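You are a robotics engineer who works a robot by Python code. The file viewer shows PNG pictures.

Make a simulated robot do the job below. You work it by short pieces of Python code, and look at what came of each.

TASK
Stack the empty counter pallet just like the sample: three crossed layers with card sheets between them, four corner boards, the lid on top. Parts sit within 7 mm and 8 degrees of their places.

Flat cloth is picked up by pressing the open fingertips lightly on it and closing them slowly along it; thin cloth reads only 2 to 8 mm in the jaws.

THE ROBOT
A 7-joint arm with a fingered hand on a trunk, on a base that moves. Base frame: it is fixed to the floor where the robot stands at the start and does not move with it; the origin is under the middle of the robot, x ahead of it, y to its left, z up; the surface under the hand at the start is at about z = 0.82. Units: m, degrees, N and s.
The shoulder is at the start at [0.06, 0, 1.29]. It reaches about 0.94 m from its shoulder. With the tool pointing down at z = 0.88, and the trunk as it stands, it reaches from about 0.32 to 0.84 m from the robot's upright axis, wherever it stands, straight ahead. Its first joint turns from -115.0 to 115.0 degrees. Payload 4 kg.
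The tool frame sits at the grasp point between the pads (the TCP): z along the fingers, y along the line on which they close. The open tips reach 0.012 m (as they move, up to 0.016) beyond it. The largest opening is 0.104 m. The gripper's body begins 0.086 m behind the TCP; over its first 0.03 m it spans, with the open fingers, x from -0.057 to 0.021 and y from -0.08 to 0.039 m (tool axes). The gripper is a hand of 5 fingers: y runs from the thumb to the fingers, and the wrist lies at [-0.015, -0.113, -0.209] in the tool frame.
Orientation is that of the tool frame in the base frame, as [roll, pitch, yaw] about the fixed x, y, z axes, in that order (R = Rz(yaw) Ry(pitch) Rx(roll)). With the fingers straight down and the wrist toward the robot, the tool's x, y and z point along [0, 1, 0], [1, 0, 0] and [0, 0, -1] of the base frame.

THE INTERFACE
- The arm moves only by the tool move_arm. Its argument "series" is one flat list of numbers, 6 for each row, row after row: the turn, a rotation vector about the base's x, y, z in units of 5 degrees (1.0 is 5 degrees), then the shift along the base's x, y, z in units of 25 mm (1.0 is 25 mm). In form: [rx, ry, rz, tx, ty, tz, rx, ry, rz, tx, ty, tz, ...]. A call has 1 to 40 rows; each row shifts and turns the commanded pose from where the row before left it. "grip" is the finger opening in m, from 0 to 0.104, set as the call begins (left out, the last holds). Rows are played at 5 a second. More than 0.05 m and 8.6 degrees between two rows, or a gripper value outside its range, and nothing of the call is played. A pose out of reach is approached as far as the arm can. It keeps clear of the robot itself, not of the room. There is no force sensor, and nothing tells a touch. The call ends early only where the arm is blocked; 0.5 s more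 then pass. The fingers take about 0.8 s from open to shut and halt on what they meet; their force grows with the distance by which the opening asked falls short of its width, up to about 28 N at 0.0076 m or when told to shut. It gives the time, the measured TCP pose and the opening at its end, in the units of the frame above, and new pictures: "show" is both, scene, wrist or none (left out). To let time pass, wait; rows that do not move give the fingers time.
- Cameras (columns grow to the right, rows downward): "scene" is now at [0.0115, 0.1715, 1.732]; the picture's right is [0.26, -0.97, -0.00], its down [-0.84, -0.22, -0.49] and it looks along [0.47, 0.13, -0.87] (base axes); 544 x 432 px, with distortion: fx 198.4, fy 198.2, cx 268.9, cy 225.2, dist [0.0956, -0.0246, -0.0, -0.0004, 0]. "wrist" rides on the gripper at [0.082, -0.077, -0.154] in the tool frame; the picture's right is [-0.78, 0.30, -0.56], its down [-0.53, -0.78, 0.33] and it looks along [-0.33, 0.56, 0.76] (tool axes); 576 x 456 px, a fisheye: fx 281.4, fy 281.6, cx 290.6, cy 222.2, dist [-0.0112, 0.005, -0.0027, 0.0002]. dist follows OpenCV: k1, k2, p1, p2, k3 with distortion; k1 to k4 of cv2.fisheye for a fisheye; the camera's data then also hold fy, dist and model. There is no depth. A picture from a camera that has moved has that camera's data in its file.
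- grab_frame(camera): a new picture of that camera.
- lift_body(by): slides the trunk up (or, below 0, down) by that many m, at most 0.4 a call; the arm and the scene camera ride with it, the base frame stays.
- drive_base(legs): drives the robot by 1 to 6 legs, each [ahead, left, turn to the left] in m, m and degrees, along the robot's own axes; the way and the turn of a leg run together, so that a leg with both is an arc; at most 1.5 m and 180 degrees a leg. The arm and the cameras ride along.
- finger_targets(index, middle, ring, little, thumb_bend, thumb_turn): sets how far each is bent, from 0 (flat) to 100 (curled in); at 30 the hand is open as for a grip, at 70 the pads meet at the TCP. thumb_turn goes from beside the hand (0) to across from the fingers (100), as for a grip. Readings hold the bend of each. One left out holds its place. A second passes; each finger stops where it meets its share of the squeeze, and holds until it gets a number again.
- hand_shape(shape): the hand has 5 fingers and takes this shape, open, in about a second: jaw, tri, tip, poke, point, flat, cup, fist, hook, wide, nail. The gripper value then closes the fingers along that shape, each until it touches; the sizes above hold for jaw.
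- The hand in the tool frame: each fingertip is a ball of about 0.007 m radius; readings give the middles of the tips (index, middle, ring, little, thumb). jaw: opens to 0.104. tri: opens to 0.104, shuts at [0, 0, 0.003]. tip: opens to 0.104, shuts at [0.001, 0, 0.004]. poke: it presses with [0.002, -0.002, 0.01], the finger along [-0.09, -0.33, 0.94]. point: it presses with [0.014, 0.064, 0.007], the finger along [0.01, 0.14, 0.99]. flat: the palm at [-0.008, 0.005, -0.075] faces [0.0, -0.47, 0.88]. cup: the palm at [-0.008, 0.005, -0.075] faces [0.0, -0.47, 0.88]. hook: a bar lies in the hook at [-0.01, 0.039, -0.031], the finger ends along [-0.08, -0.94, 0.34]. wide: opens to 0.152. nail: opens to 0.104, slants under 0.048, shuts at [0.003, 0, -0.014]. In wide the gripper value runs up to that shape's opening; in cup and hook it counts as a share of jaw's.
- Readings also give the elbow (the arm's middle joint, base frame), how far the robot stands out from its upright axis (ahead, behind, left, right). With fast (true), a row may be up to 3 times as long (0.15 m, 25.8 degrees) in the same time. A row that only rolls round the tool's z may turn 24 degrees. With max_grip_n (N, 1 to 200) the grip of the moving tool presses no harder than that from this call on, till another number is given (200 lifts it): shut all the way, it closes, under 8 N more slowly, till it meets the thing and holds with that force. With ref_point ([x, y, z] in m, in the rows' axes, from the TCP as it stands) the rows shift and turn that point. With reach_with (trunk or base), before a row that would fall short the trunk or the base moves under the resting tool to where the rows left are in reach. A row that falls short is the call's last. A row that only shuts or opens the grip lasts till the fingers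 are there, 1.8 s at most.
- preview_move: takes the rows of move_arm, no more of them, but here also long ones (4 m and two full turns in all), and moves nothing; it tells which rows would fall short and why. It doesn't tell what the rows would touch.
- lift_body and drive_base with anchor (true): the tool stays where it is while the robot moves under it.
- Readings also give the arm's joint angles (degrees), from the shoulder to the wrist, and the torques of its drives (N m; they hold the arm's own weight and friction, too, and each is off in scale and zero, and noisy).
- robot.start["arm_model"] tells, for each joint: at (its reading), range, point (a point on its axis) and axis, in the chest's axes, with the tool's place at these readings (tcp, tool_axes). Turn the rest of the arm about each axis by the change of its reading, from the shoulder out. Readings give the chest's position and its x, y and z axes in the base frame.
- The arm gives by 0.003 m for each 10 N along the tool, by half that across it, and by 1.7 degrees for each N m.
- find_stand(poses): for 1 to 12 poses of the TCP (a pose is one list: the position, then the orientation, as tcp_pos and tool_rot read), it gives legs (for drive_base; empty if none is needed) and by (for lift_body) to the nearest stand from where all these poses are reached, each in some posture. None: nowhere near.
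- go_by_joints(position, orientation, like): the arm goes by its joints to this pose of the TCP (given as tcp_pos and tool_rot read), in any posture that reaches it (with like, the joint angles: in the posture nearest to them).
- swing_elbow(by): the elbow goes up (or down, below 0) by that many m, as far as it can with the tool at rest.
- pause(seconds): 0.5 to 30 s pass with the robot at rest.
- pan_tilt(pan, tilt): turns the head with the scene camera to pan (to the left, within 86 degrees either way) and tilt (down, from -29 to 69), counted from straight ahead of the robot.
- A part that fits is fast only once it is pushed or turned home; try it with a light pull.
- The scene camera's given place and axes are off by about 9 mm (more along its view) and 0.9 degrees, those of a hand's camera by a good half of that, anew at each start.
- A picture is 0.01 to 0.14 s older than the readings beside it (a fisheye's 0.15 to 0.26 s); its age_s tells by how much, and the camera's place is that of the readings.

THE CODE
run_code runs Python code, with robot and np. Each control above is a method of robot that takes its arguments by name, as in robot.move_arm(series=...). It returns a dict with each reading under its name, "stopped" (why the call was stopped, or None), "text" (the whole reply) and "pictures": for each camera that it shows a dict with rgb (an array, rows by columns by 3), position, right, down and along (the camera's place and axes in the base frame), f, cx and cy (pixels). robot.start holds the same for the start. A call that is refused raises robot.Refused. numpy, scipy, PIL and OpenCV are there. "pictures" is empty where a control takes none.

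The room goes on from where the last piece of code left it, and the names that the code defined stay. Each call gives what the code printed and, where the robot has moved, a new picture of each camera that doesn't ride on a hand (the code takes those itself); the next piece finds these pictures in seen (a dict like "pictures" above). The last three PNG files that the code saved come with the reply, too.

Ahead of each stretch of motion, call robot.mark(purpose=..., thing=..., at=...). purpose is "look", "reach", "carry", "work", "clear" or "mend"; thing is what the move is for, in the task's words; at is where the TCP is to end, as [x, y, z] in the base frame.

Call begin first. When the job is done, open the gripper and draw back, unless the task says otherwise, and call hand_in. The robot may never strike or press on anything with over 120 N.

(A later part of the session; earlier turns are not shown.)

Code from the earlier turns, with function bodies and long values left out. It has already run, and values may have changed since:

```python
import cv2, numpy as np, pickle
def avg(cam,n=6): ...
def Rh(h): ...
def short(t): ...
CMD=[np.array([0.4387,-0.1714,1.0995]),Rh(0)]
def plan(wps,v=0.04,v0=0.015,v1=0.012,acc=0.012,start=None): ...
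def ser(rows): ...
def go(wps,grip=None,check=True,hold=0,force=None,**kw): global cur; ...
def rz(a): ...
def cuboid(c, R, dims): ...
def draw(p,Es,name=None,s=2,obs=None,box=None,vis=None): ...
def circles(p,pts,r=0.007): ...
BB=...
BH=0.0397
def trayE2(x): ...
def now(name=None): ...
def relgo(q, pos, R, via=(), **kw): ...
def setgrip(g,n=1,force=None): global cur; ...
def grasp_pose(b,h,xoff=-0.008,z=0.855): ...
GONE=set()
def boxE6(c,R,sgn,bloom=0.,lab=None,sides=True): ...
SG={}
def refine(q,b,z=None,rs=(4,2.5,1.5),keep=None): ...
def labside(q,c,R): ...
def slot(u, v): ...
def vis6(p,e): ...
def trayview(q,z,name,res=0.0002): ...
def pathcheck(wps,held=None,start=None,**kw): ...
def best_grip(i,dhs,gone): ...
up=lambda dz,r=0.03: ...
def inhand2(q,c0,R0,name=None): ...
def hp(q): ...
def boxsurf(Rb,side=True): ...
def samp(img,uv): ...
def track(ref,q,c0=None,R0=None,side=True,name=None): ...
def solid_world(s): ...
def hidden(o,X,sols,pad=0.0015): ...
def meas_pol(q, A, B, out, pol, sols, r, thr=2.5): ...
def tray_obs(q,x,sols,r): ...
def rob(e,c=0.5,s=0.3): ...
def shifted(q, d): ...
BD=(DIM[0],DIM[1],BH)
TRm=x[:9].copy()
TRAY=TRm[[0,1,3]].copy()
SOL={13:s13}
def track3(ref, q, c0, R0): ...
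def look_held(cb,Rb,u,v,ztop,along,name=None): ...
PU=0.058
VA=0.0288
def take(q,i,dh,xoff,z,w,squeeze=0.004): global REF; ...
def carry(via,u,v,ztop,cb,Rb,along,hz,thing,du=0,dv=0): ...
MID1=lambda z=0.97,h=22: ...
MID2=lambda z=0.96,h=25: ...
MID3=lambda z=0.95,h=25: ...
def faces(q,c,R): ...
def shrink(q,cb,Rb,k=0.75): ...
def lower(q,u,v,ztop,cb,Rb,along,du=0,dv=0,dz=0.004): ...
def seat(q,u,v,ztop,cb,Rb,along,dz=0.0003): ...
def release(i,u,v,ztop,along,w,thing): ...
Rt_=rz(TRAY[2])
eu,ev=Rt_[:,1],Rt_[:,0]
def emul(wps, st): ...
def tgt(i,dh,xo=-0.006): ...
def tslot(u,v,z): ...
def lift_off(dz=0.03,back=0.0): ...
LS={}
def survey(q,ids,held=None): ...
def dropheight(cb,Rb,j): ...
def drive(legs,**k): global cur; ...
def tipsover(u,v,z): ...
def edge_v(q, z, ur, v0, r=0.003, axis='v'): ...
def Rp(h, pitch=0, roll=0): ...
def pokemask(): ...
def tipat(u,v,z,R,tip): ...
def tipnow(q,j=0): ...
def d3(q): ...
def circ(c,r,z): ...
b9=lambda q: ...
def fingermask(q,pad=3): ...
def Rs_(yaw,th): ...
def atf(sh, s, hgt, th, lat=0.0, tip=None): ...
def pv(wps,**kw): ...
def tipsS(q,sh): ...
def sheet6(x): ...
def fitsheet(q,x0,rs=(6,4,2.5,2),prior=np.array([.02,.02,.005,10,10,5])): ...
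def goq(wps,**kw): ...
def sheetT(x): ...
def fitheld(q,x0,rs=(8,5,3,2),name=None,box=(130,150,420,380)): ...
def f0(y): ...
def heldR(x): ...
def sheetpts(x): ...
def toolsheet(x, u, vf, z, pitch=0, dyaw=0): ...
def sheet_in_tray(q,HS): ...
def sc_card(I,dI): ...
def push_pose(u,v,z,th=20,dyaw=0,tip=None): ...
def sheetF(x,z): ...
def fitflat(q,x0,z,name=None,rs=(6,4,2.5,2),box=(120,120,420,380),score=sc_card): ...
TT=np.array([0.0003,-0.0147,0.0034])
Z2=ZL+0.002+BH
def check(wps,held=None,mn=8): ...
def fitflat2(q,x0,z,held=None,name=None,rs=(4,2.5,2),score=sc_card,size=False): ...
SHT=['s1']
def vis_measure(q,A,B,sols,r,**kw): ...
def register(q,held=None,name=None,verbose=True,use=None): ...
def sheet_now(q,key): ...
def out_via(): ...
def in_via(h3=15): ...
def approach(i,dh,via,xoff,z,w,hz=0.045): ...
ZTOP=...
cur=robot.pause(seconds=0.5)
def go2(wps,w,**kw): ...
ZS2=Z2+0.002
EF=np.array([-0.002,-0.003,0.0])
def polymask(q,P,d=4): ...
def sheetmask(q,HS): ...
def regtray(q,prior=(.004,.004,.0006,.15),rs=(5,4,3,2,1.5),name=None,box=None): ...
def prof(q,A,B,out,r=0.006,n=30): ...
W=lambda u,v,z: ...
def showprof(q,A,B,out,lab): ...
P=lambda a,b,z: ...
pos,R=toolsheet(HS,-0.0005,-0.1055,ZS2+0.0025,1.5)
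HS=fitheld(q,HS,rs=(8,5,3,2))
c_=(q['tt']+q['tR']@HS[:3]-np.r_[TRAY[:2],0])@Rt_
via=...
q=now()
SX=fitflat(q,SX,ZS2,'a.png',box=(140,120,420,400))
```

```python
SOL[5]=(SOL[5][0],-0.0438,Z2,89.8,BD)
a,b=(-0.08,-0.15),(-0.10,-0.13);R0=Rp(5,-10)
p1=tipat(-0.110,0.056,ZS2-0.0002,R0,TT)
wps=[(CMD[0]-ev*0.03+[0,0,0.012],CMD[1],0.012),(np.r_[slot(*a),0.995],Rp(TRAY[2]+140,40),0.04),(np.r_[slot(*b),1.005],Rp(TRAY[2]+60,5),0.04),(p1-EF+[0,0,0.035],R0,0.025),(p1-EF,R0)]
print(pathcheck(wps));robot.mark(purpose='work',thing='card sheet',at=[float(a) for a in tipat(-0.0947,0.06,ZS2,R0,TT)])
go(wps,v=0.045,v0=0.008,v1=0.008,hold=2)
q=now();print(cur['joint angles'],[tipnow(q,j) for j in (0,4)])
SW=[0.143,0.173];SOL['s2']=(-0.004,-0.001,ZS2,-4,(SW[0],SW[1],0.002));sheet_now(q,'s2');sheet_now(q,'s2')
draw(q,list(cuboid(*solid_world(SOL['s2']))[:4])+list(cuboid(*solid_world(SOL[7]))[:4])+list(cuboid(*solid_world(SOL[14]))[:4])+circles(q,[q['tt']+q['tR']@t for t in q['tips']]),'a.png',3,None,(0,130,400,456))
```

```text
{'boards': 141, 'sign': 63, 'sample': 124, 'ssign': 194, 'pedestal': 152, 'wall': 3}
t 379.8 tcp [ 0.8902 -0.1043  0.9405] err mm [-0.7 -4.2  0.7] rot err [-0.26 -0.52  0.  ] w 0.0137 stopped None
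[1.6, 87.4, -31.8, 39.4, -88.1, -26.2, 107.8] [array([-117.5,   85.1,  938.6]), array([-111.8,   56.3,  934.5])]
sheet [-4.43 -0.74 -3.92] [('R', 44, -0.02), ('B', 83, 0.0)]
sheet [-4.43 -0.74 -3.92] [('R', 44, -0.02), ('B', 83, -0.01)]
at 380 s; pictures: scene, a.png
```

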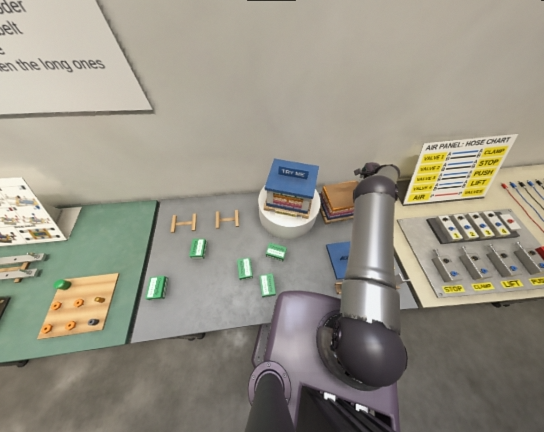

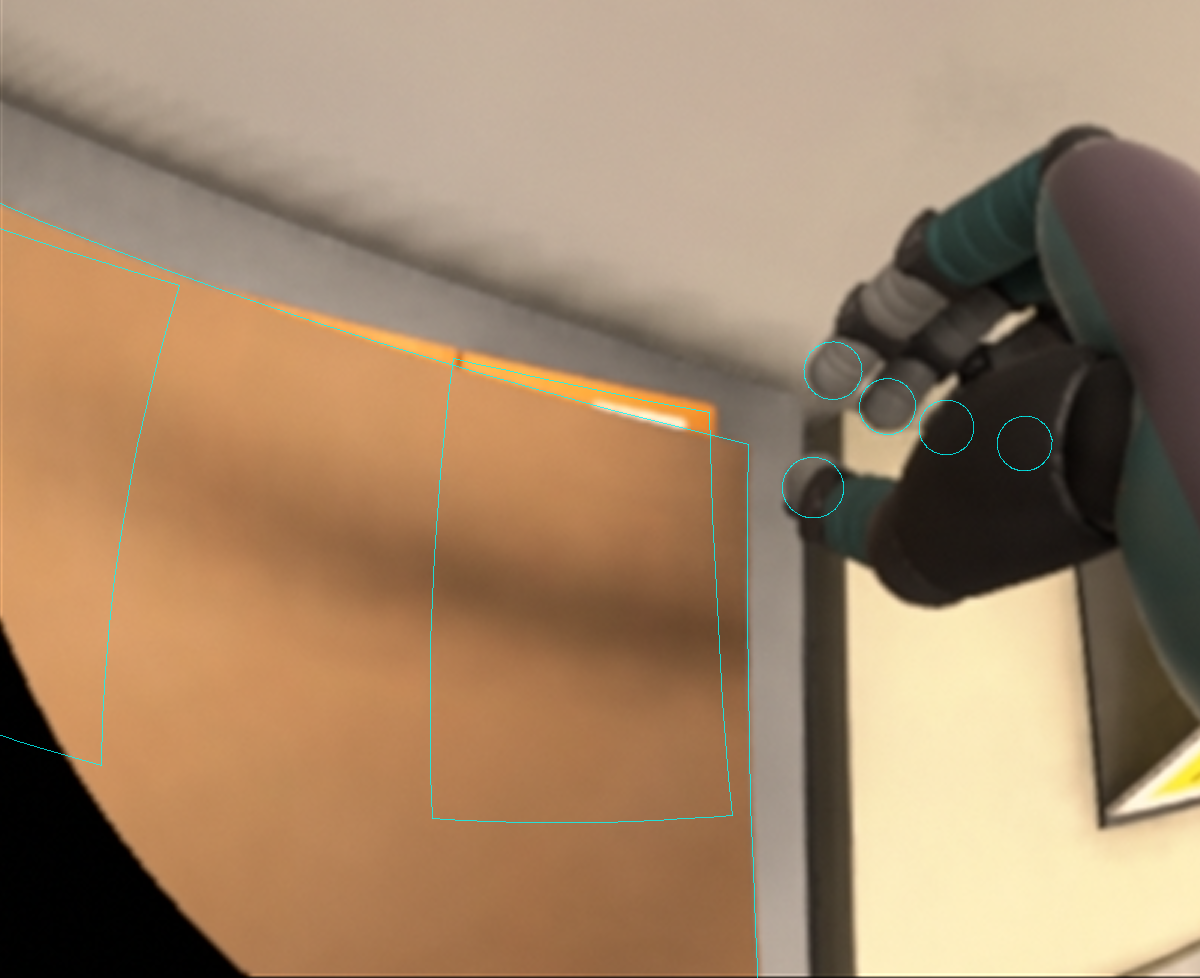

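```python
zz=ZS2+0.0006
relgo(q,tipat(-0.0955,0.059,zz,R0,TT),R0,via=[(tipat(-0.1043,0.050,zz,R0,TT),R0,0.0008)],v=0.003,v0=0.003,v1=0.002,hold=2)
q=now();print([tipnow(q,j) for j in (0,4)])
SOL['s2']=(-0.001,0.0,ZS2,-0.5,(SW[0],SW[1],0.002));sheet_now(q,'s2');sheet_now(q,'s2')
draw(q,list(cuboid(*solid_world(SOL['s2']))[:4])+circles(q,[q['tt']+q['tR']@t for t in q['tips']]),'a.png',3,None,(0,130,400,456))
```

```text
t 381.9 tcp [ 0.8835 -0.0873  0.9425] err mm [-2.3 -3.2  2.5] rot err [-0.11 -0.27 -0.11] w 0.0137 stopped None
[array([-99.4,  87.4, 939.9]), array([-93.6,  58.5, 936.1])]
sheet [-0.18  1.78  0.22] [('R', 37, 0.04), ('B', 85, 0.0)]
sheet [-0.18  1.78  0.22] [('R', 37, 0.03), ('B', 85, -0.03)]
at 382 s; pictures: scene, a.png
```

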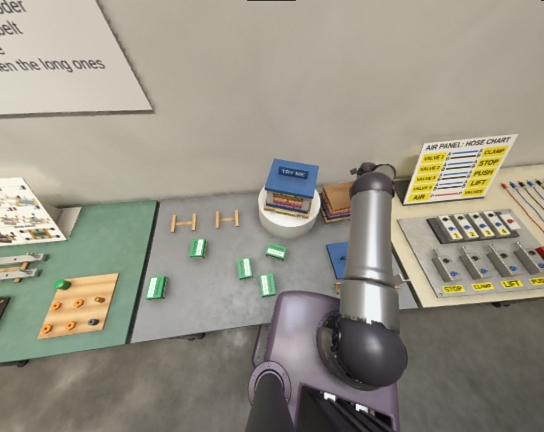

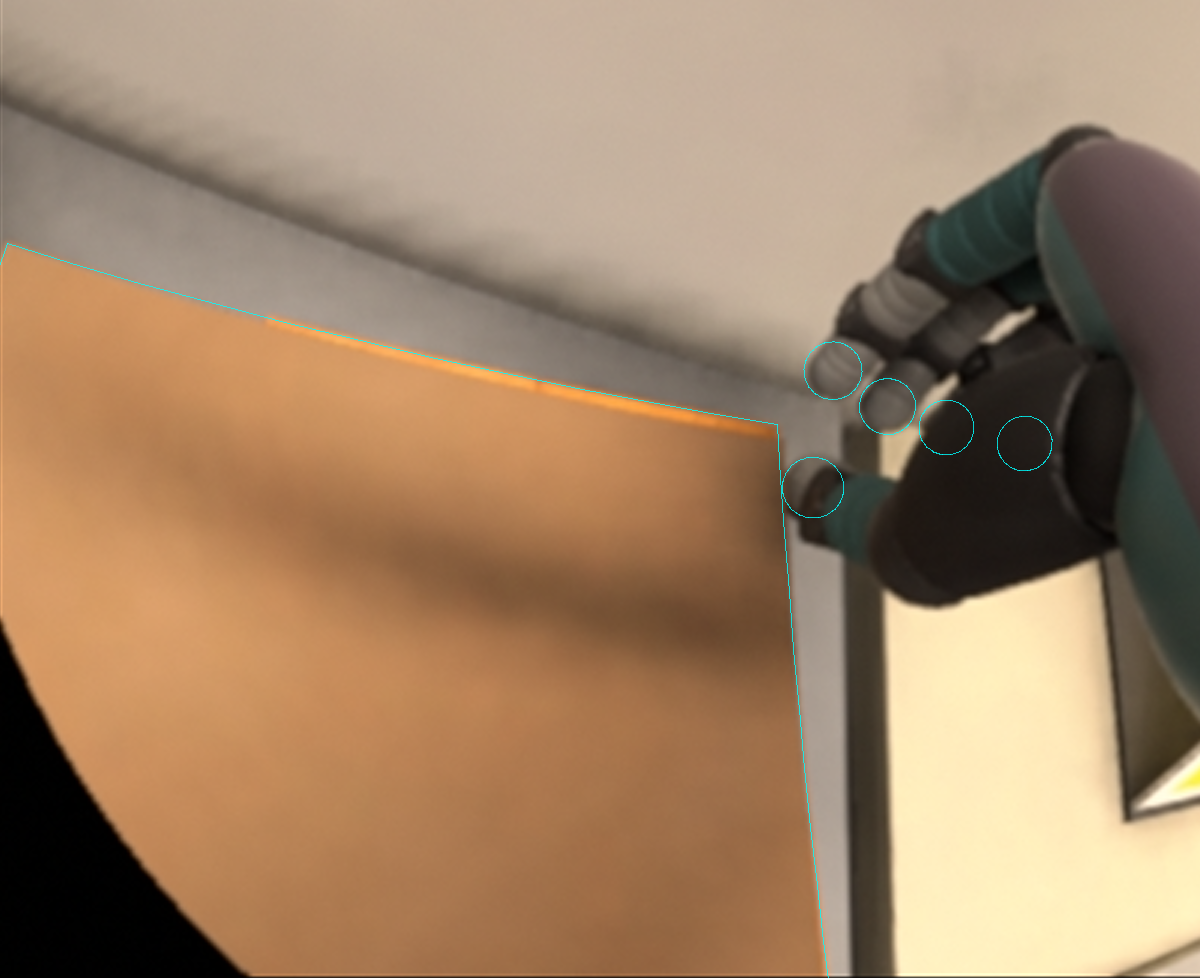

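```python
p=avg('wrist',8);q['rgb']=p['rgb'];q['f32']=p['rgb'].astype(np.float32)
for v0 in (-0.05,-0.02,0.01,0.035): showprof(q,W(-0.087,v0-0.01,ZS2),W(-0.087,v0+0.01,ZS2),eu,'right v=%d'%(v0*1000))
for u0 in (-0.075,-0.04,0.0,0.04,0.07): showprof(q,W(u0-0.008,0.072,ZS2),W(u0+0.008,0.072,ZS2),ev,'back u=%d'%(u0*1000))
showprof(q,W(-0.087,0.0715,ZS2),W(-0.087,0.0725,ZS2),eu,'box7 right')
trayview(q,ZS2,'a.png');
```

```text
right v=-50 [(np.float64(-5.6), 19, [79, 73, 66], [123, 114, 105]), (np.float64(0.6), 14, [120, 106, 95], [100, 67, 41])]
right v=-20 [(np.float64(0.4), 20, [187, 166, 150], [166, 114, 74])]
right v=10 [(np.float64(0.2), 21, [175, 160, 148], [146, 103, 71])]
right v=35 [(np.float64(-0.1), 25, [161, 146, 134], [112, 79, 53])]
back u=-75 [(np.float64(-1.6), 14, [149, 101, 64], [207, 123, 55]), (np.float64(1.4), 19, [207, 123, 55], [123, 107, 94])]
back u=-40 [(np.float64(-1.3), 12, [208, 146, 94], [254, 170, 77]), (np.float64(1.6), 30, [254, 170, 77], [137, 119, 106])]
back u=0 [(np.float64(-0.7), 9, [220, 158, 104], [244, 173, 101]), (np.float64(1.7), 21, [250, 173, 94], [173, 154, 138])]
back u=40 [(np.float64(0.5), 12, [215, 154, 102], [172, 156, 143])]
back u=70 [(np.float64(1.0), 12, [210, 151, 100], [162, 147, 133])]
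box7 right [(np.float64(0.5), 11, [137, 119, 106], [157, 96, 52]), (np.float64(3.9), 4, [160, 95, 48], [181, 107, 50])]
at 382 s; pictures: a.png
```

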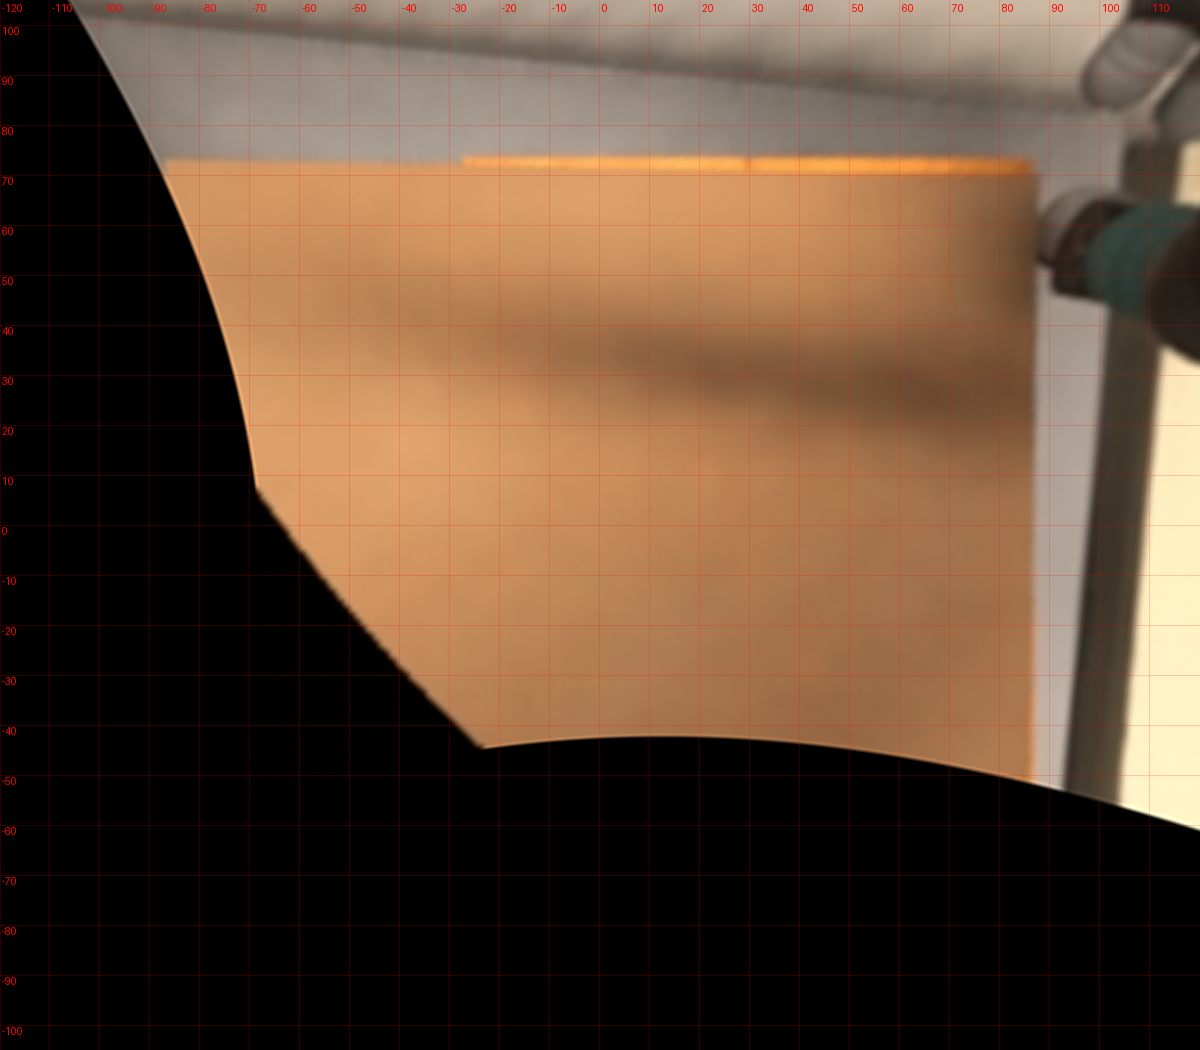

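```python
SOL['s2']=(-0.0003,-0.0008,ZS2,-1.0,(SW[0],SW[1],0.002));SHT.append('s2');Z3=ZS2+BH
SOL[7]=(SOL[7][0],0.030,Z2,0.,BD);SOL[1]=(SOL[1][0],0.0303,Z2,0.,BD)
for i in (8,11,2): print(i,best_grip(i,(0,),GONE))
via=[(CMD[0]-eu*0.008+[0,0,0.012],CMD[1],0.005),(CMD[0]-eu*0.008+[-0.02,0,0.06],CMD[1],0.03),([0.60,-0.08,1.02],Rh(15),0.08),MID2(0.97,24)]
pos,R=grasp_pose(BB[8],BB[8][2],-0.006,0.855);wps=via+[(pos+[0,0,0.08],R,0.03),(pos+[0,0,0.045],R)];print(pathcheck(wps))
def check(wps,held=None,mn=8):
    c=pathcheck(wps,held);print('path',c)
    if min(v for k,v in c.items() if k!='wall')<mn or c['wall']<0: raise RuntimeError('too close')
q=approach(8,0,via,-0.006,0.855,0.104);print(cur['joint angles'])
cb,Rb=take(q,8,0,-0.006,0.855,0.104)
```

```text
8 [(25, 0.104, [57.7, 53.7, 49.7]), (25, 0.098, [57.7, 53.8, 49.8])]
11 [(15, 0.104, [114.9, 118.3, 121.7]), (15, 0.098, [116.5, 119.8, 123.2])]
2 [(19, 0.104, [110.3, 106.9, 103.5]), (19, 0.098, [111.9, 108.5, 105.3])]
{'boards': 88, 'sign': 102, 'sample': 34, 'ssign': 129, 'pedestal': 31, 'wall': 1}
path {'boards': 88, 'sign': 102, 'sample': 34, 'ssign': 129, 'pedestal': 31, 'wall': 1}
Traceback (most recent call last):
  File "code166", line 9, in <module>
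    q=approach(8,0,via,-0.006,0.855,0.104);print(cur['joint angles'])
  File "code132", line 6, in approach
    go2(wps,w,v=0.045);q=now();b0=BB[i].copy()
    ~~~^^^^^^^^^^^^^^^
  File "code146", line 2, in go2
    return go(wps,grip=w if w>=cur['gripper_width']-0.001 else None,**kw)
  File "code10", line 42, in go
    if 'every row is in reach' not in t: raise RuntimeError(short(t))
                                         ^^^^^^^^^^^^^^^^^^^^^^^^^^^^
RuntimeError: would fall short: row 18, 19, 20, 21 (row 18: the arm would meet the robot's body; short by 0.021 m and 0.0 degrees; another posture of the arm reaches the last pose; with reach_with the robot looks for a place from which the rows are in reach) |
at 382 s; pictures: scene
```

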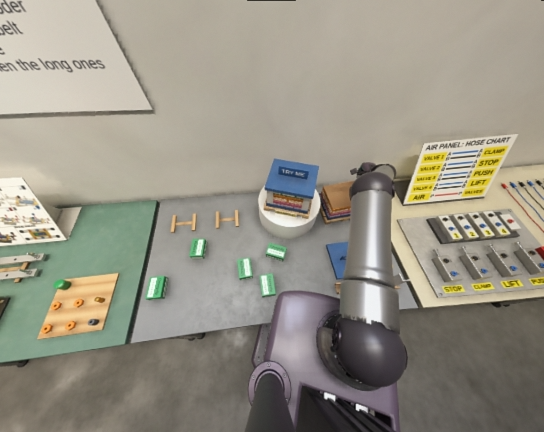

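```python
def pvrows(wps,v=0.045):
    rows=plan(wps,v=v)[0];t=robot.preview_move(series=ser(rows[:40]))['text'];return len(rows),short(t)[:170]
v0_=[(CMD[0]-eu*0.008+[0,0,0.012],CMD[1],0.005),(CMD[0]-eu*0.008+[-0.03,0,0.06],CMD[1],0.03),([0.60,-0.08,1.02],Rh(15),0.08)]
for ex in ([([0.43,0.14,0.97],Rh(24),0.08),([0.38,0.30,0.94],Rh(25),0.05)],[([0.44,0.12,0.97],Rh(24),0.08),([0.39,0.33,0.93],Rh(25),0.05)]):
    wps=v0_+ex+[(pos+[0,0,0.06],R,0.02),(pos+[0,0,0.045],R),(pos,R)];print(pvrows(wps),pathcheck(wps))
for i in (8,11,2,12,6):
    for dh in (0,90,-90):
        p_,R_=grasp_pose(BB[i],BB[i][2]+dh,-0.006,0.855)
        print(i,dh,short(pv(v0_+[([0.44,0.12,0.97],Rh(24+(BB[i][2]+dh-24)/2)),(p_+[0.05,0,0.06],R_),(p_+[0,0,0.045],R_),(p_,R_)]))[:130])
```

```text
(23, 'every row is in reach | ') {'boards': 94, 'sign': 100, 'sample': 28, 'ssign': 124, 'pedestal': 20, 'wall': 1}
(23, 'every row is in reach | ') {'boards': 90, 'sign': 98, 'sample': 31, 'ssign': 127, 'pedestal': 11, 'wall': 1}
8 0 every row is in reach | 
8 90 every row is in reach | 
8 -90 every row is in reach | 
11 0 every row is in reach | 
11 90 every row is in reach | 
11 -90 would fall short: row 5, 6, 7 (row 5: joint 4 at its end (1 is at the shoulder); short by 0.052 m and 5.0 degrees; no clear postur
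2 0 every row is in reach | 
2 90 every row is in reach | 
2 -90 would fall short: row 5, 6, 7 (row 5: joint 4 at its end (1 is at the shoulder); short by 0.102 m and 8.0 degrees; no clear postur
12 0 every row is in reach | 
12 90 every row is in reach | 
12 -90 every row is in reach | 
6 0 would fall short: row 5, 6, 7 (row 5: the arm would meet the robot's body; short by 0.071 m and 0.0 degrees; the last pose is in r
6 90 every row is in reach | 
6 -90 every row is in reach |
at 382 s; pictures: scene
```

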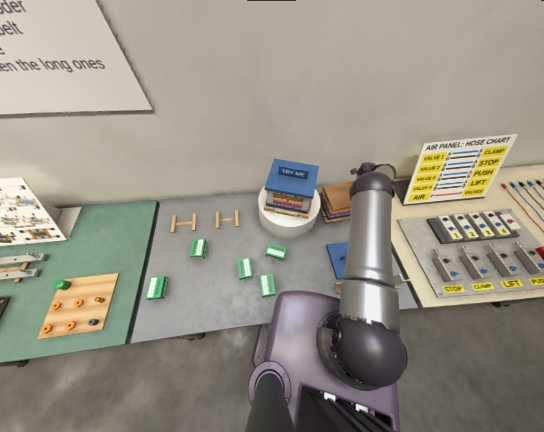

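```python
robot.mark(purpose='clear',thing='card sheet',at=[float(a) for a in CMD[0]-eu*0.008+[-0.03,0,0.05]])
go([(CMD[0]-eu*0.007+[0,0,0.008],CMD[1],0.004),(CMD[0]-eu*0.008+[-0.03,0,0.05],CMD[1])],v=0.03,v0=0.008,v1=0.03)
def approach2(i,dh,via,xoff,z,w,hz=0.045,over=0.015,grip=None):
    pos,R=grasp_pose(BB[i],BB[i][2]+dh,xoff,z)
    wps=via+[(pos+[0,0,hz+over],R,0.02),(pos+[0,0,hz],R)]
    check(wps);robot.mark(purpose='reach',thing='green box',at=[float(a) for a in pos])
    go(wps,v=0.045,grip=grip);q=now();b0=BB[i].copy()
    x,sg,e,obs=refine(q,BB[i])
    if e[1]<90 or e[0]>0.4 or np.hypot(*(x[:2]-b0[:2]))>0.005:
        print('unsure',x,e);draw(q,boxE6(np.r_[x[:2],ZTOP],rz(x[2]),sg),'a.png',2,None,None,vis6);raise RuntimeError('box not where expected')
    print('box',i,x,np.round((x[:2]-b0[:2])*1000,1),e);BB[i]=x;SG[i]=sg
    return q
q=approach2(8,0,[([0.60,-0.08,1.02],Rh(15),0.08),([0.43,0.14,0.97],Rh(24),0.08),([0.38,0.30,0.94],Rh(25),0.05)],-0.006,0.855,0.104,grip=0.104);print(cur['joint angles'])
cb,Rb=take(q,8,0,-0.006,0.855,0.104)
```

```text
t 383.1 tcp [ 0.8578 -0.096   0.9903] err mm [-1.6 -4.8  0.3] rot err [ 0.   -0.46 -0.31] w 0.0138 stopped None
path {'boards': 93, 'sign': 100, 'sample': 28, 'ssign': 124, 'pedestal': 20, 'wall': 28}
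t 388.5 tcp [0.3098 0.3534 0.9014] err mm [-2.4 -4.3  1.4] rot err [ 0.12 -0.5  -0.2 ] w 0.0955 stopped None
box 8 [ 0.3132  0.3503 24.9538] [-1.1 -1.7] (0.12, 138)
[-89.4, 62.7, -17.9, 119.8, 37.3, -26.7, 22.2]
clear (np.float64(54.3), 6)
t 390.2 tcp [0.3128 0.3569 0.8564] err mm [-0.8 -3.9  2.1] rot err [ 0.02 -0.49  0.04] w 0.0955 stopped None
box in tool [-5.5 -0.8 -2.6] (0.17, 109) err [1.5 0.6 1.3]
gripped [-5.5 -0.7 -2.6] [-0.07  0.04  0.16] (0.16, 109)
t 392.4 tcp [0.3126 0.3568 0.8563] err mm [-1. -4.  2.] rot err [ 0.02 -0.49  0.04] w 0.0843 stopped None
[38.0, 37.0, 38.0, 41.0, 38.0, 98.0] [[0.0057, 0.0479, 0.004], [-0.0109, 0.0496, 0.0037], [-0.0279, 0.0489, 0.0001], [-0.0434, 0.0461, -0.0138], [-0.0002, -0.0491, 0.0034]]
at 392 s; pictures: scene, b.png
```

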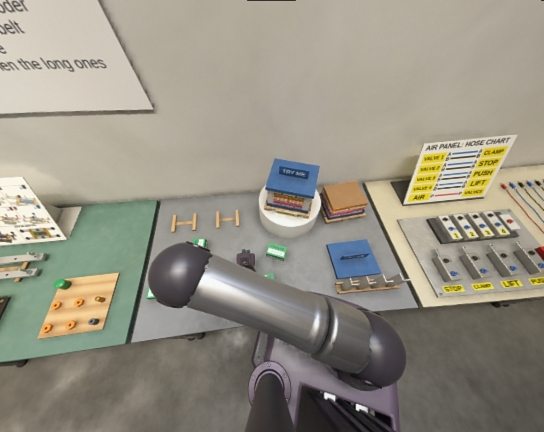

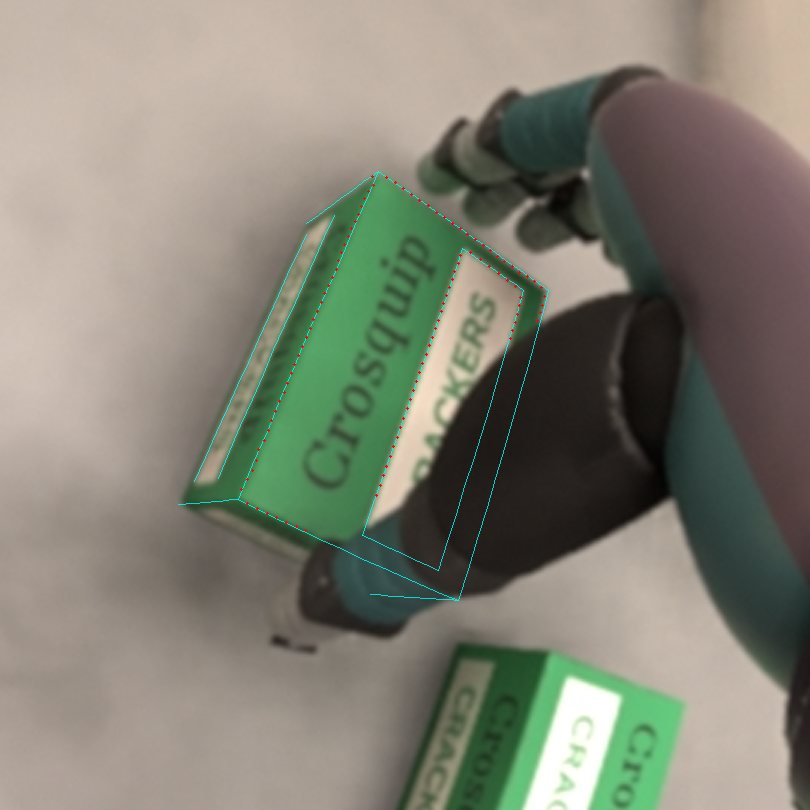

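```python
via=[up(0.062,0.02),([0.38,0.30,0.95],Rh(25),0.05),([0.42,0.14,0.99],Rh(24),0.08),([0.57,-0.07,1.04],Rh(25),0.08)]
q,cb,Rb=carry(via,PU,-VA,Z3,cb,Rb,True,0.035,'green box',dv=0.001)
print(cur['joint angles'])
p=avg('wrist',6);q['rgb']=p['rgb'];q['f32']=p['rgb'].astype(np.float32)
draw(q,list(trayE2(TRm)),'a.png',5,None,(120,190,360,420));draw(q,[],'b.png',5,None,(120,190,360,420));
```

```text
path {'boards': 94, 'sign': 101, 'sample': 40, 'ssign': 88, 'pedestal': 29, 'wall': 110}
t 397.6 tcp [0.7237 0.0123 1.0089] err mm [-1.9 -5.4  2.7] rot err [-0.07 -0.45  0.11] w 0.0835 stopped None
track mm [-5.4  0.5 -3.2] deg [-0.18  1.3   0.67] ncc 0.95 6967
reg [-0.38  1.55  0.11 -0.02] obL:39/0.1 itL:39/-0.1 itF:36/0.0 sL:5/1.1 sF:27/0.3
off mm [-2.3  2.5 37. ] [ 1.01 -0.49 -0.45] [[0.0056, 0.0494, 0.0039], [-0.0109, 0.0496, 0.0037], [-0.027, 0.0489, 0.0001], [-0.0434, 0.0447, -0.014], [0.0009, -0.0488, 0.0031]]
[-11.3, 59.0, -26.3, 84.5, -88.3, -35.1, 78.6]
at 398 s; pictures: scene, a.png, b.png
```

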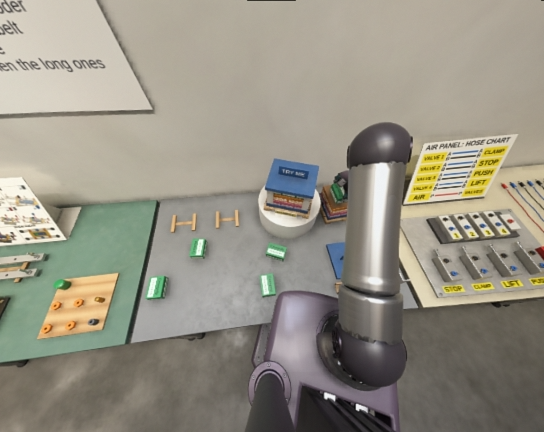

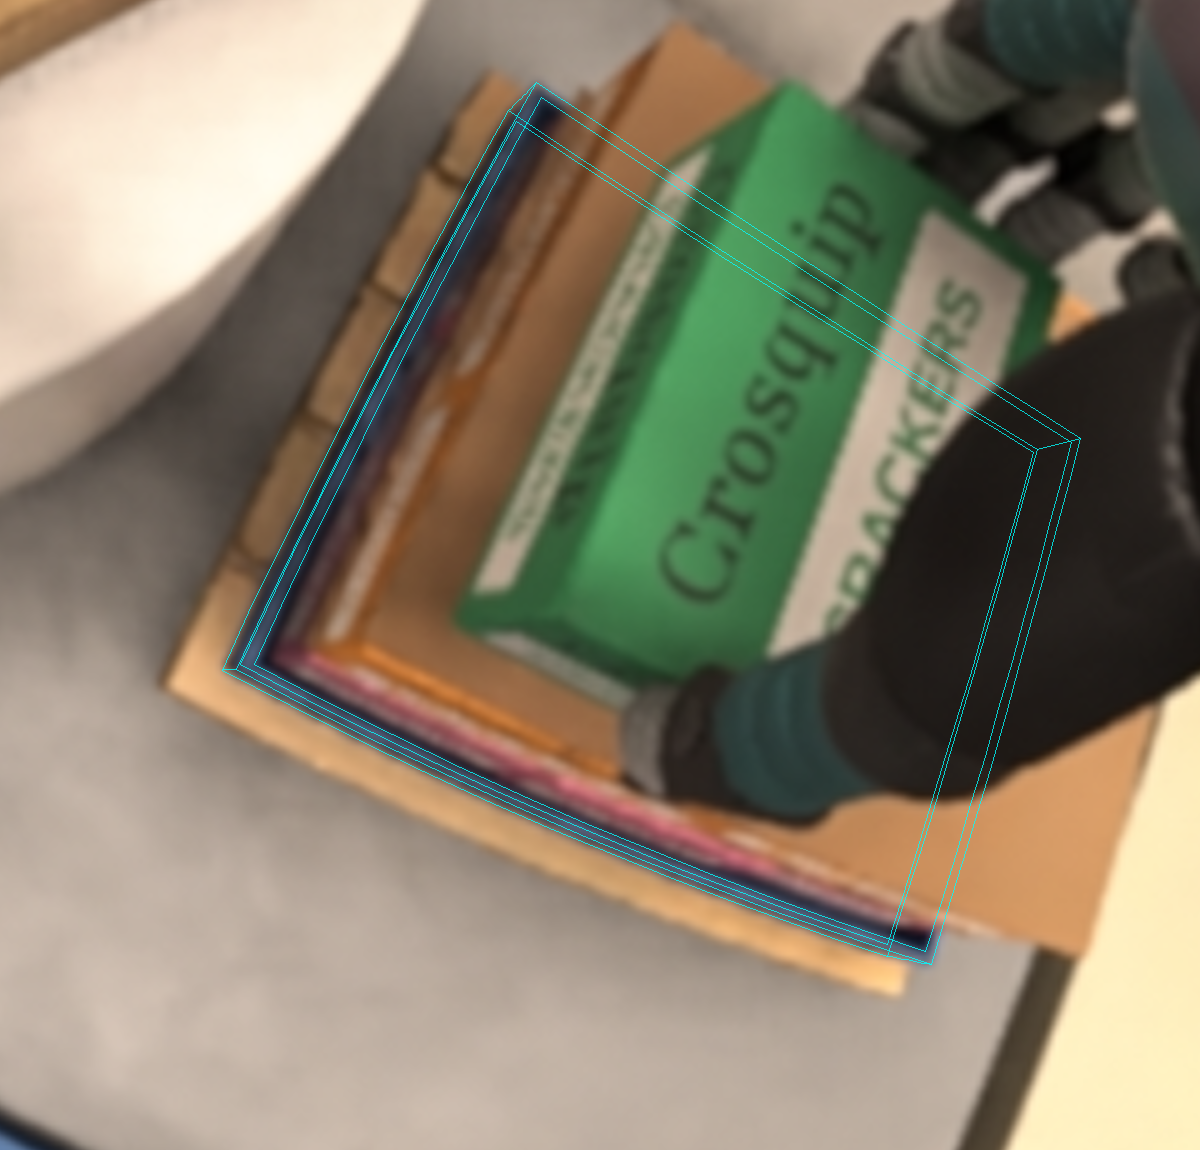

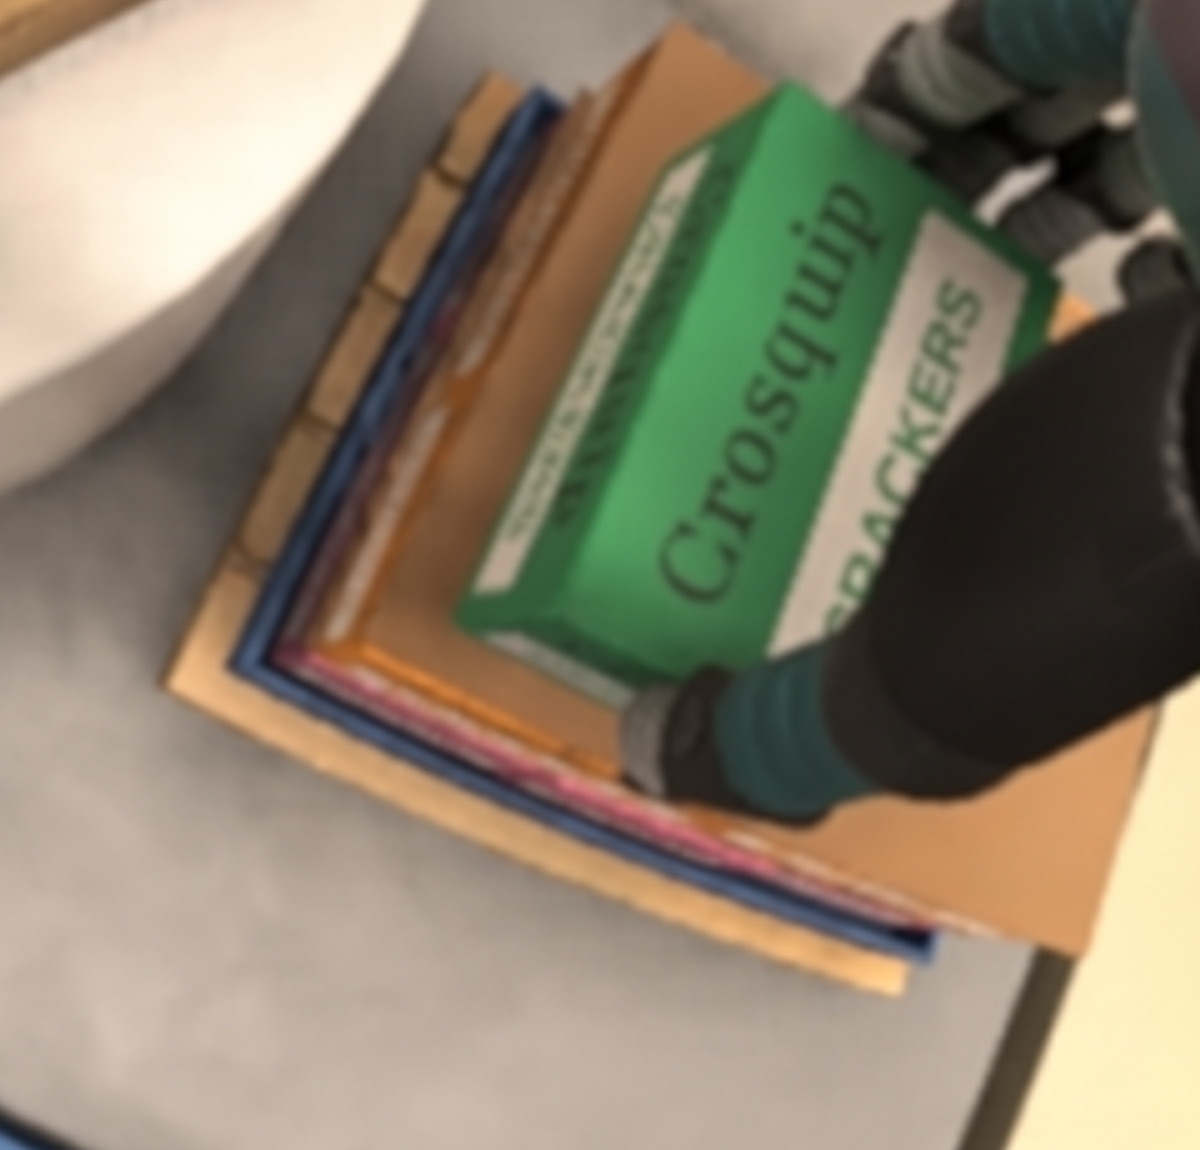

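```python
trayview(q,ZS2,'a.png')
for u0 in (0.075,0.045,-0.04,-0.078): showprof(q,W(u0-0.008,-0.072,ZS2),W(u0+0.008,-0.072,ZS2),ev,'front u=%d'%(u0*1000))
for v0 in (-0.055,0.0,0.055): showprof(q,W(0.087,v0-0.01,ZS2),W(0.087,v0+0.01,ZS2),eu,'left v=%d'%(v0*1000))
showprof(q,W(-0.087,-0.065,ZS2),W(-0.087,-0.03,ZS2),eu,'right');showprof(q,W(0.07,0.072,ZS2),W(0.083,0.072,ZS2),ev,'back')
```

```text
front u=75 [(np.float64(-5.7), 10, [170, 104, 99], [184, 132, 104]), (np.float64(-3.3), 18, [186, 128, 111], [166, 97, 46]), (np.float64(-1.4), 12, [165, 109, 70], [198, 123, 63]), (np.float64(0.8), 12, [201, 123, 61], [149, 101, 64])]
front u=45 [(np.float64(-5.6), 6, [190, 110, 109], [191, 135, 108]), (np.float64(-3.1), 19, [195, 134, 113], [162, 98, 50]), (np.float64(-1.0), 4, [160, 103, 62], [164, 105, 61]), (np.float64(0.6), 4, [168, 102, 53], [156, 106, 69])]
front u=-40 [(np.float64(-4.6), 13, [160, 118, 108], [207, 157, 121]), (np.float64(-2.1), 9, [205, 155, 121], [195, 138, 92]), (np.float64(-0.0), 3, [193, 139, 97], [203, 143, 93])]
front u=-78 [(np.float64(-2.4), 18, [132, 110, 81], [209, 158, 111])]
left v=-55 [(np.float64(0.9), 3, [120, 82, 52], [126, 75, 38]), (np.float64(4.0), 19, [126, 75, 38], [161, 128, 103])]
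left v=0 [(np.float64(-5.0), 2, [130, 90, 59], [137, 95, 63]), (np.float64(0.2), 12, [140, 97, 64], [104, 63, 34]), (np.float64(2.8), 11, [104, 63, 34], [126, 94, 71]), (np.float64(5.6), 5, [126, 93, 69], [115, 83, 60])]
left v=55 [(np.float64(-1.0), 13, [163, 115, 76], [120, 76, 45]), (np.float64(2.6), 16, [120, 77, 48], [153, 127, 108])]
right [(np.float64(1.3), 14, [244, 215, 168], [215, 164, 114])]
back [(np.float64(0.4), 6, [164, 122, 89], [133, 113, 96])]
at 398 s; pictures: a.png
```

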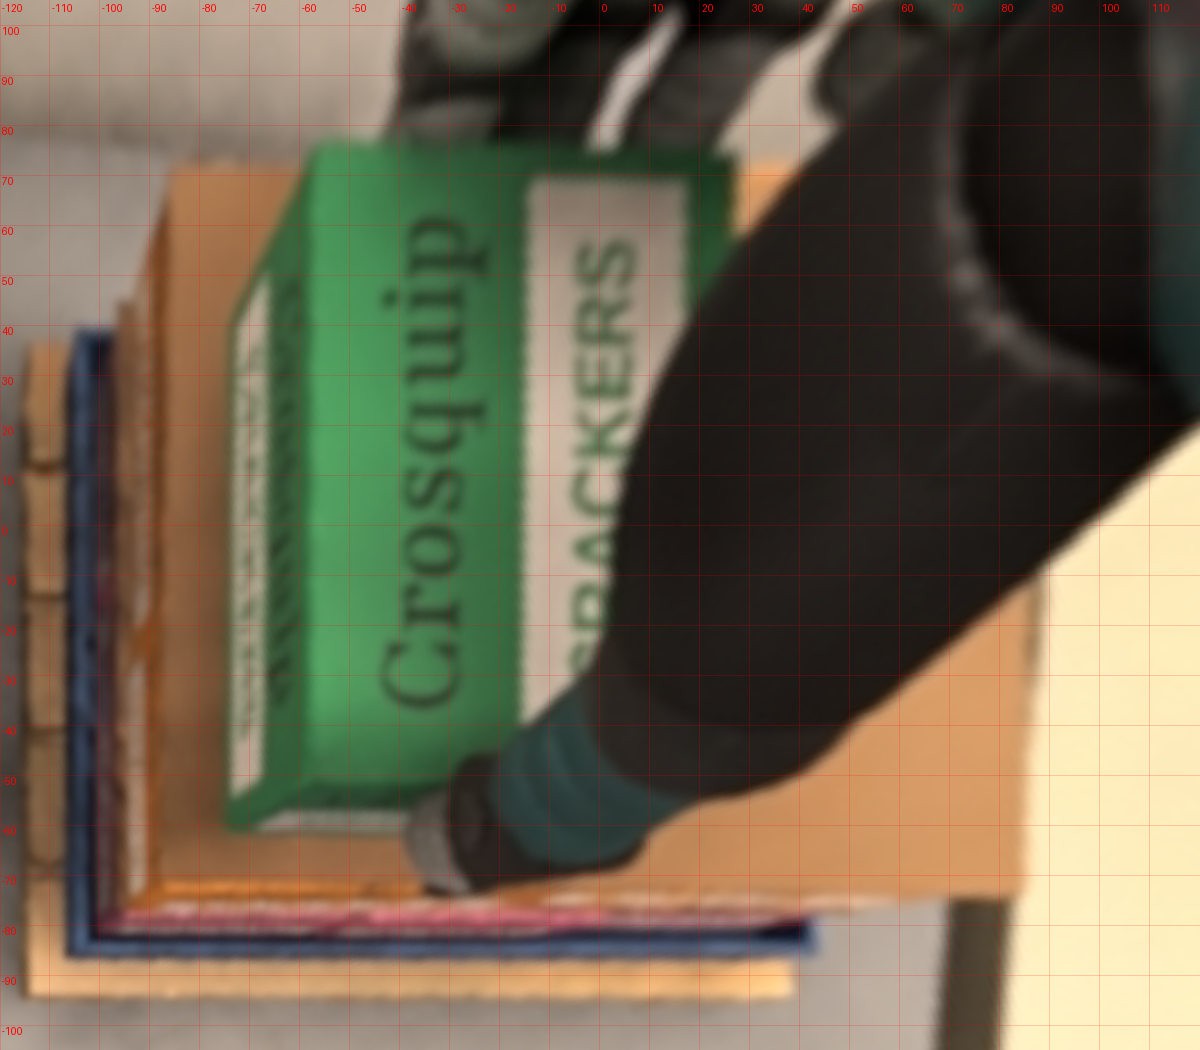

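```python
SW=[0.1436,0.173];SOL['s2']=(0.0008,-0.0009,ZS2,-1.1,(SW[0],SW[1],0.002))
q=register(now(),(cb,Rb));cb,Rb=shrink(q,cb,Rb)
q,cb,Rb,off=lower(q,PU,-VA,Z3,cb,Rb,True,dv=0.0003,dz=0.004)
q,cb,Rb,off=seat(q,PU-0.0002,-VA+0.0003,Z3,cb,Rb,True,dz=0.0012)
if abs(off[:2]).max()<0.0016 and off[2]<0.003:
    q=release(8,PU,-VA,Z3,True,0.100,'green box');LS[8]=labside(q,*solid_world(SOL[8])[:2])
```

```text
reg [-0.32  1.53  0.28 -0.05] obL:39/0.1 itL:39/-0.1 itF:36/-0.0 sL:7/-0.3 sF:26/-0.0 sB:5/-0.2
slip mm,deg [0.01 0.02 0.02] ncc 0.96
t 398.9 tcp [0.7208 0.0118 0.9752] err mm [-1.8 -6.8  2.2] rot err [ 0.05 -0.27  0.1 ] w 0.0849 stopped None
slip mm,deg [ 0.44 -0.33 -0.01] ncc 0.95
reg [ 0.04  0.62  0.32 -0.  ] otL:44/0.1 obL:43/-0.0 obF:38/-0.0 itL:43/-0.1 itF:35/-0.1 sB:7/-0.2
off mm [ 0.1 -1.1  4.1] [0.18 0.1  0.07]
t 399.7 tcp [0.7222 0.014  0.9716] err mm [-1.8 -4.9  1.5] rot err [-0.01 -0.63  0.18] w 0.0849 stopped None
slip mm,deg [ 0.01 -0.01  0.01] ncc 0.95
reg [-0.03  1.26  0.44 -0.02] otL:43/0.1 obL:43/-0.0 itL:43/-0.1 itF:38/-0.0 sF:12/0.2 sB:6/-0.7
off mm [0.1 0.9 1.2] [-0.22 -0.17  0.04]
t 400.8 tcp [0.723  0.0144 0.9705] err mm [-1.  -4.5  0.4] rot err [-0.14 -0.59  0.18] w 0.0962 stopped None
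[32.0, 32.0, 32.0, 32.0, 34.0, 98.0] [[0.007, 0.055, 0.0042], [-0.0104, 0.0569, 0.0041], [-0.0264, 0.0581, 0.0004], [-0.0426, 0.056, -0.0182], [-0.0003, -0.0577, 0.0023]]
reg [ 0.13 -0.46  0.4  -0.01] otL:44/0.2 obL:43/-0.0 obF:30/-0.1 itL:44/-0.1 itF:21/0.0 sL:32/0.1 sF:18/0.2 sB:5/-0.4
placed: du -0.3 dv 1.1 dz -0.0 dyaw -0.05 (0.18, 97)
at 401 s; pictures: scene, a.png
```

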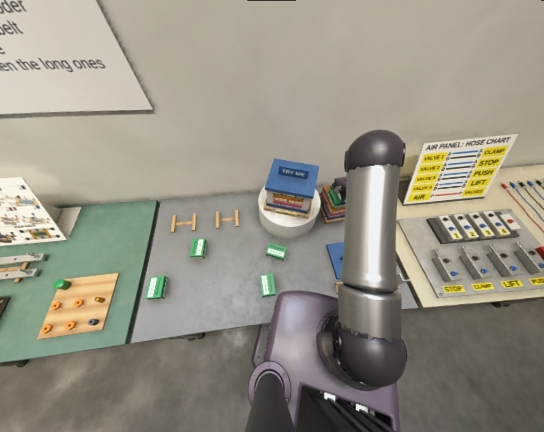

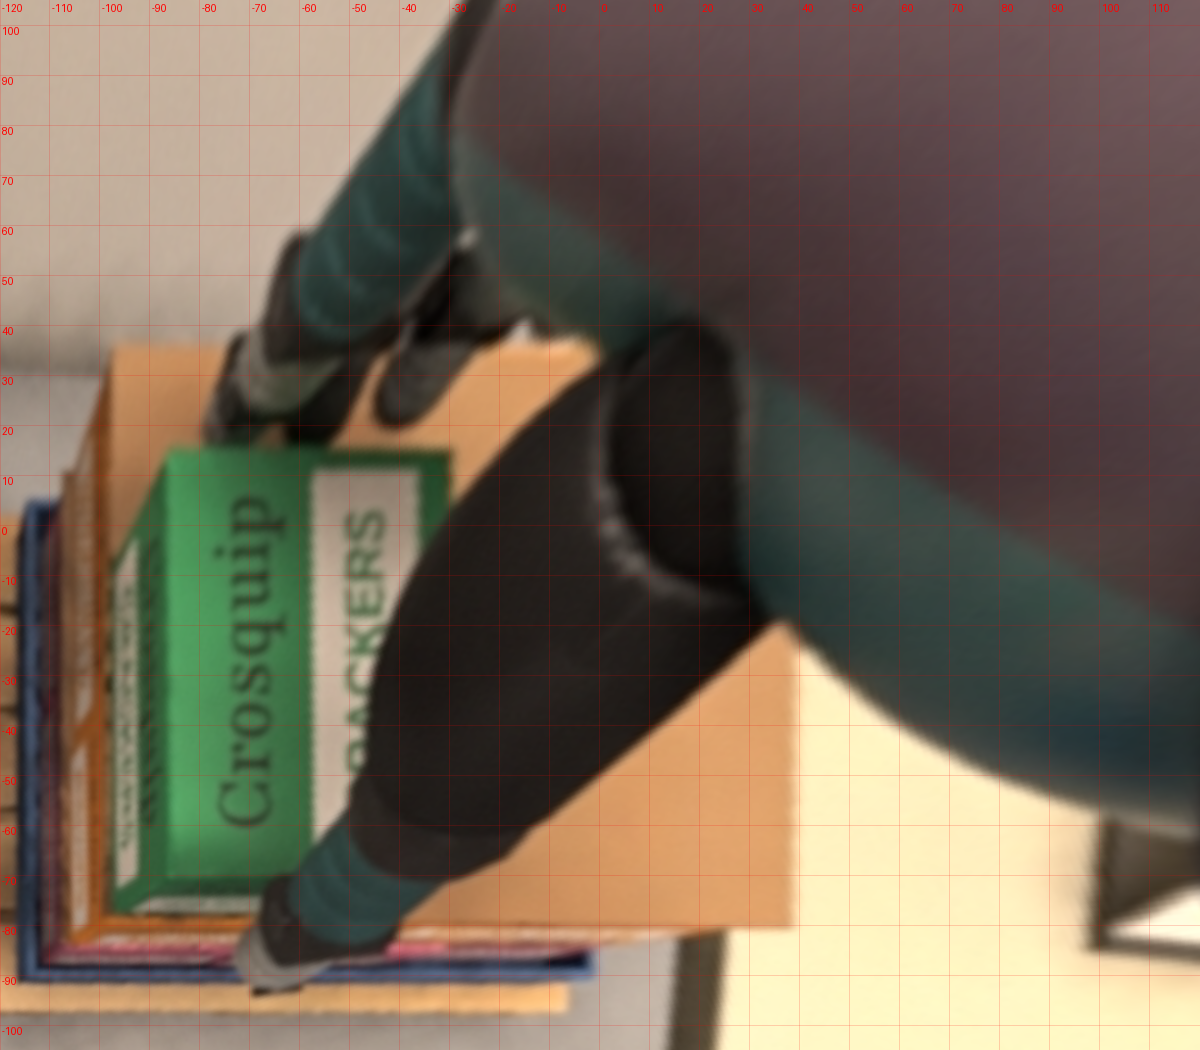

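```python
def out3(): return [up(0.04,0.02),([0.57,-0.07,1.02],Rh(24),0.08),([0.42,0.14,0.98],Rh(22),0.08)]
q=approach2(11,0,out3()+[([0.37,0.38,0.95],Rh(18),0.08)],-0.006,0.855,0.104,over=0.03,grip=0.104)
cb,Rb=take(q,11,0,-0.006,0.855,0.104)
def in3(h=18): return [up(0.07,0.03),([0.37,0.38,0.96],Rh(h),0.08),([0.42,0.14,1.0],Rh(22),0.08),([0.57,-0.08,1.05],Rh(25),0.08)]
q,cb,Rb=carry(in3(),-0.0003,-VA,Z3,cb,Rb,True,0.046,'green box',du=-0.001,dv=0.0)
cb,Rb=shrink(q,cb,Rb)
q,cb,Rb,off=lower(q,-0.0003,-VA,Z3,cb,Rb,True,du=-0.003,dv=0.0,dz=0.005)
```

```text
path {'boards': 87, 'sign': 107, 'sample': 34, 'ssign': 86, 'pedestal': 28, 'wall': 111}
t 406.8 tcp [0.3495 0.5951 0.9021] err mm [-2.  -6.   2.1] rot err [ 0.01 -0.41  0.08] w 0.097 stopped None
box 11 [ 0.3528  0.594  15.2691] [ 0.2 -1.2] (0.18, 144)
clear (np.float64(117.6), 2)
t 408.5 tcp [0.3511 0.6012 0.8556] err mm [-2.6 -4.6  1.7] rot err [-0.13 -0.71  0.12] w 0.097 stopped None
box in tool [-5.5 -0.4 -3.7] (0.18, 103) err [-0.1  0.9  0.2]
gripped [-5.5 -0.4 -3.7] [0.31 0.18 0.17] (0.19, 104)
t 410.3 tcp [0.3511 0.6012 0.8553] err mm [-2.6 -4.6  1.4] rot err [-0.13 -0.71  0.12] w 0.0818 stopped None
[38.0, 38.0, 38.0, 41.0, 39.0, 98.0] [[0.0051, 0.0481, 0.0042], [-0.0105, 0.0495, 0.0046], [-0.0288, 0.0483, -0.0001], [-0.0408, 0.0457, -0.0136], [0.001, -0.048, 0.0025]]
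path {'boards': 97, 'sign': 110, 'sample': 43, 'ssign': 136, 'pedestal': 36, 'wall': 107}
t 416.0 tcp [ 0.751  -0.0391  1.0168] err mm [ 0.2 -3.   0.7] rot err [ 0.11 -0.5  -0.  ] w 0.0847 stopped None
track mm [-5.5  0.6 -3.5] deg [0.08 0.52 0.82] ncc 0.92 6944
reg [-0.32 -0.87 -0.22 -0.03] itL:30/0.2 itF:41/0.1 b8:6/-0.0 b8:28/0.0 b8:7/0.8 b8:28/0.2 sL:5/-0.2 sF:10/-0.1 sB:21/-0.6
off mm [-1.9  1.6 45.7] [ 0.19 -0.64 -0.72] [[0.0066, 0.0474, 0.0034], [-0.0105, 0.0495, 0.0046], [-0.0269, 0.0479, 0.0013], [-0.0408, 0.0457, -0.0136], [-0.0004, -0.0479, 0.0028]]
slip mm,deg [0.01 0.   0.02] ncc 0.97
t 417.0 tcp [ 0.7483 -0.0422  0.9754] err mm [-1.5 -4.3 -0. ] rot err [ 0.22 -0.26 -0.24] w 0.0847 stopped None
slip mm,deg [-0.11 -0.01 -0.21] ncc 0.97
reg [-0.23 -0.22  0.63 -0.03] obF:43/-0.1 itF:42/0.1 b8:7/0.1 b8:18/0.1 b8:9/1.1 b8:33/0.1 sB:27/-0.7
off mm [-4.6 -1.   6.1] [0.22 0.02 0.01]
at 417 s; pictures: scene, b.png, a.png
```

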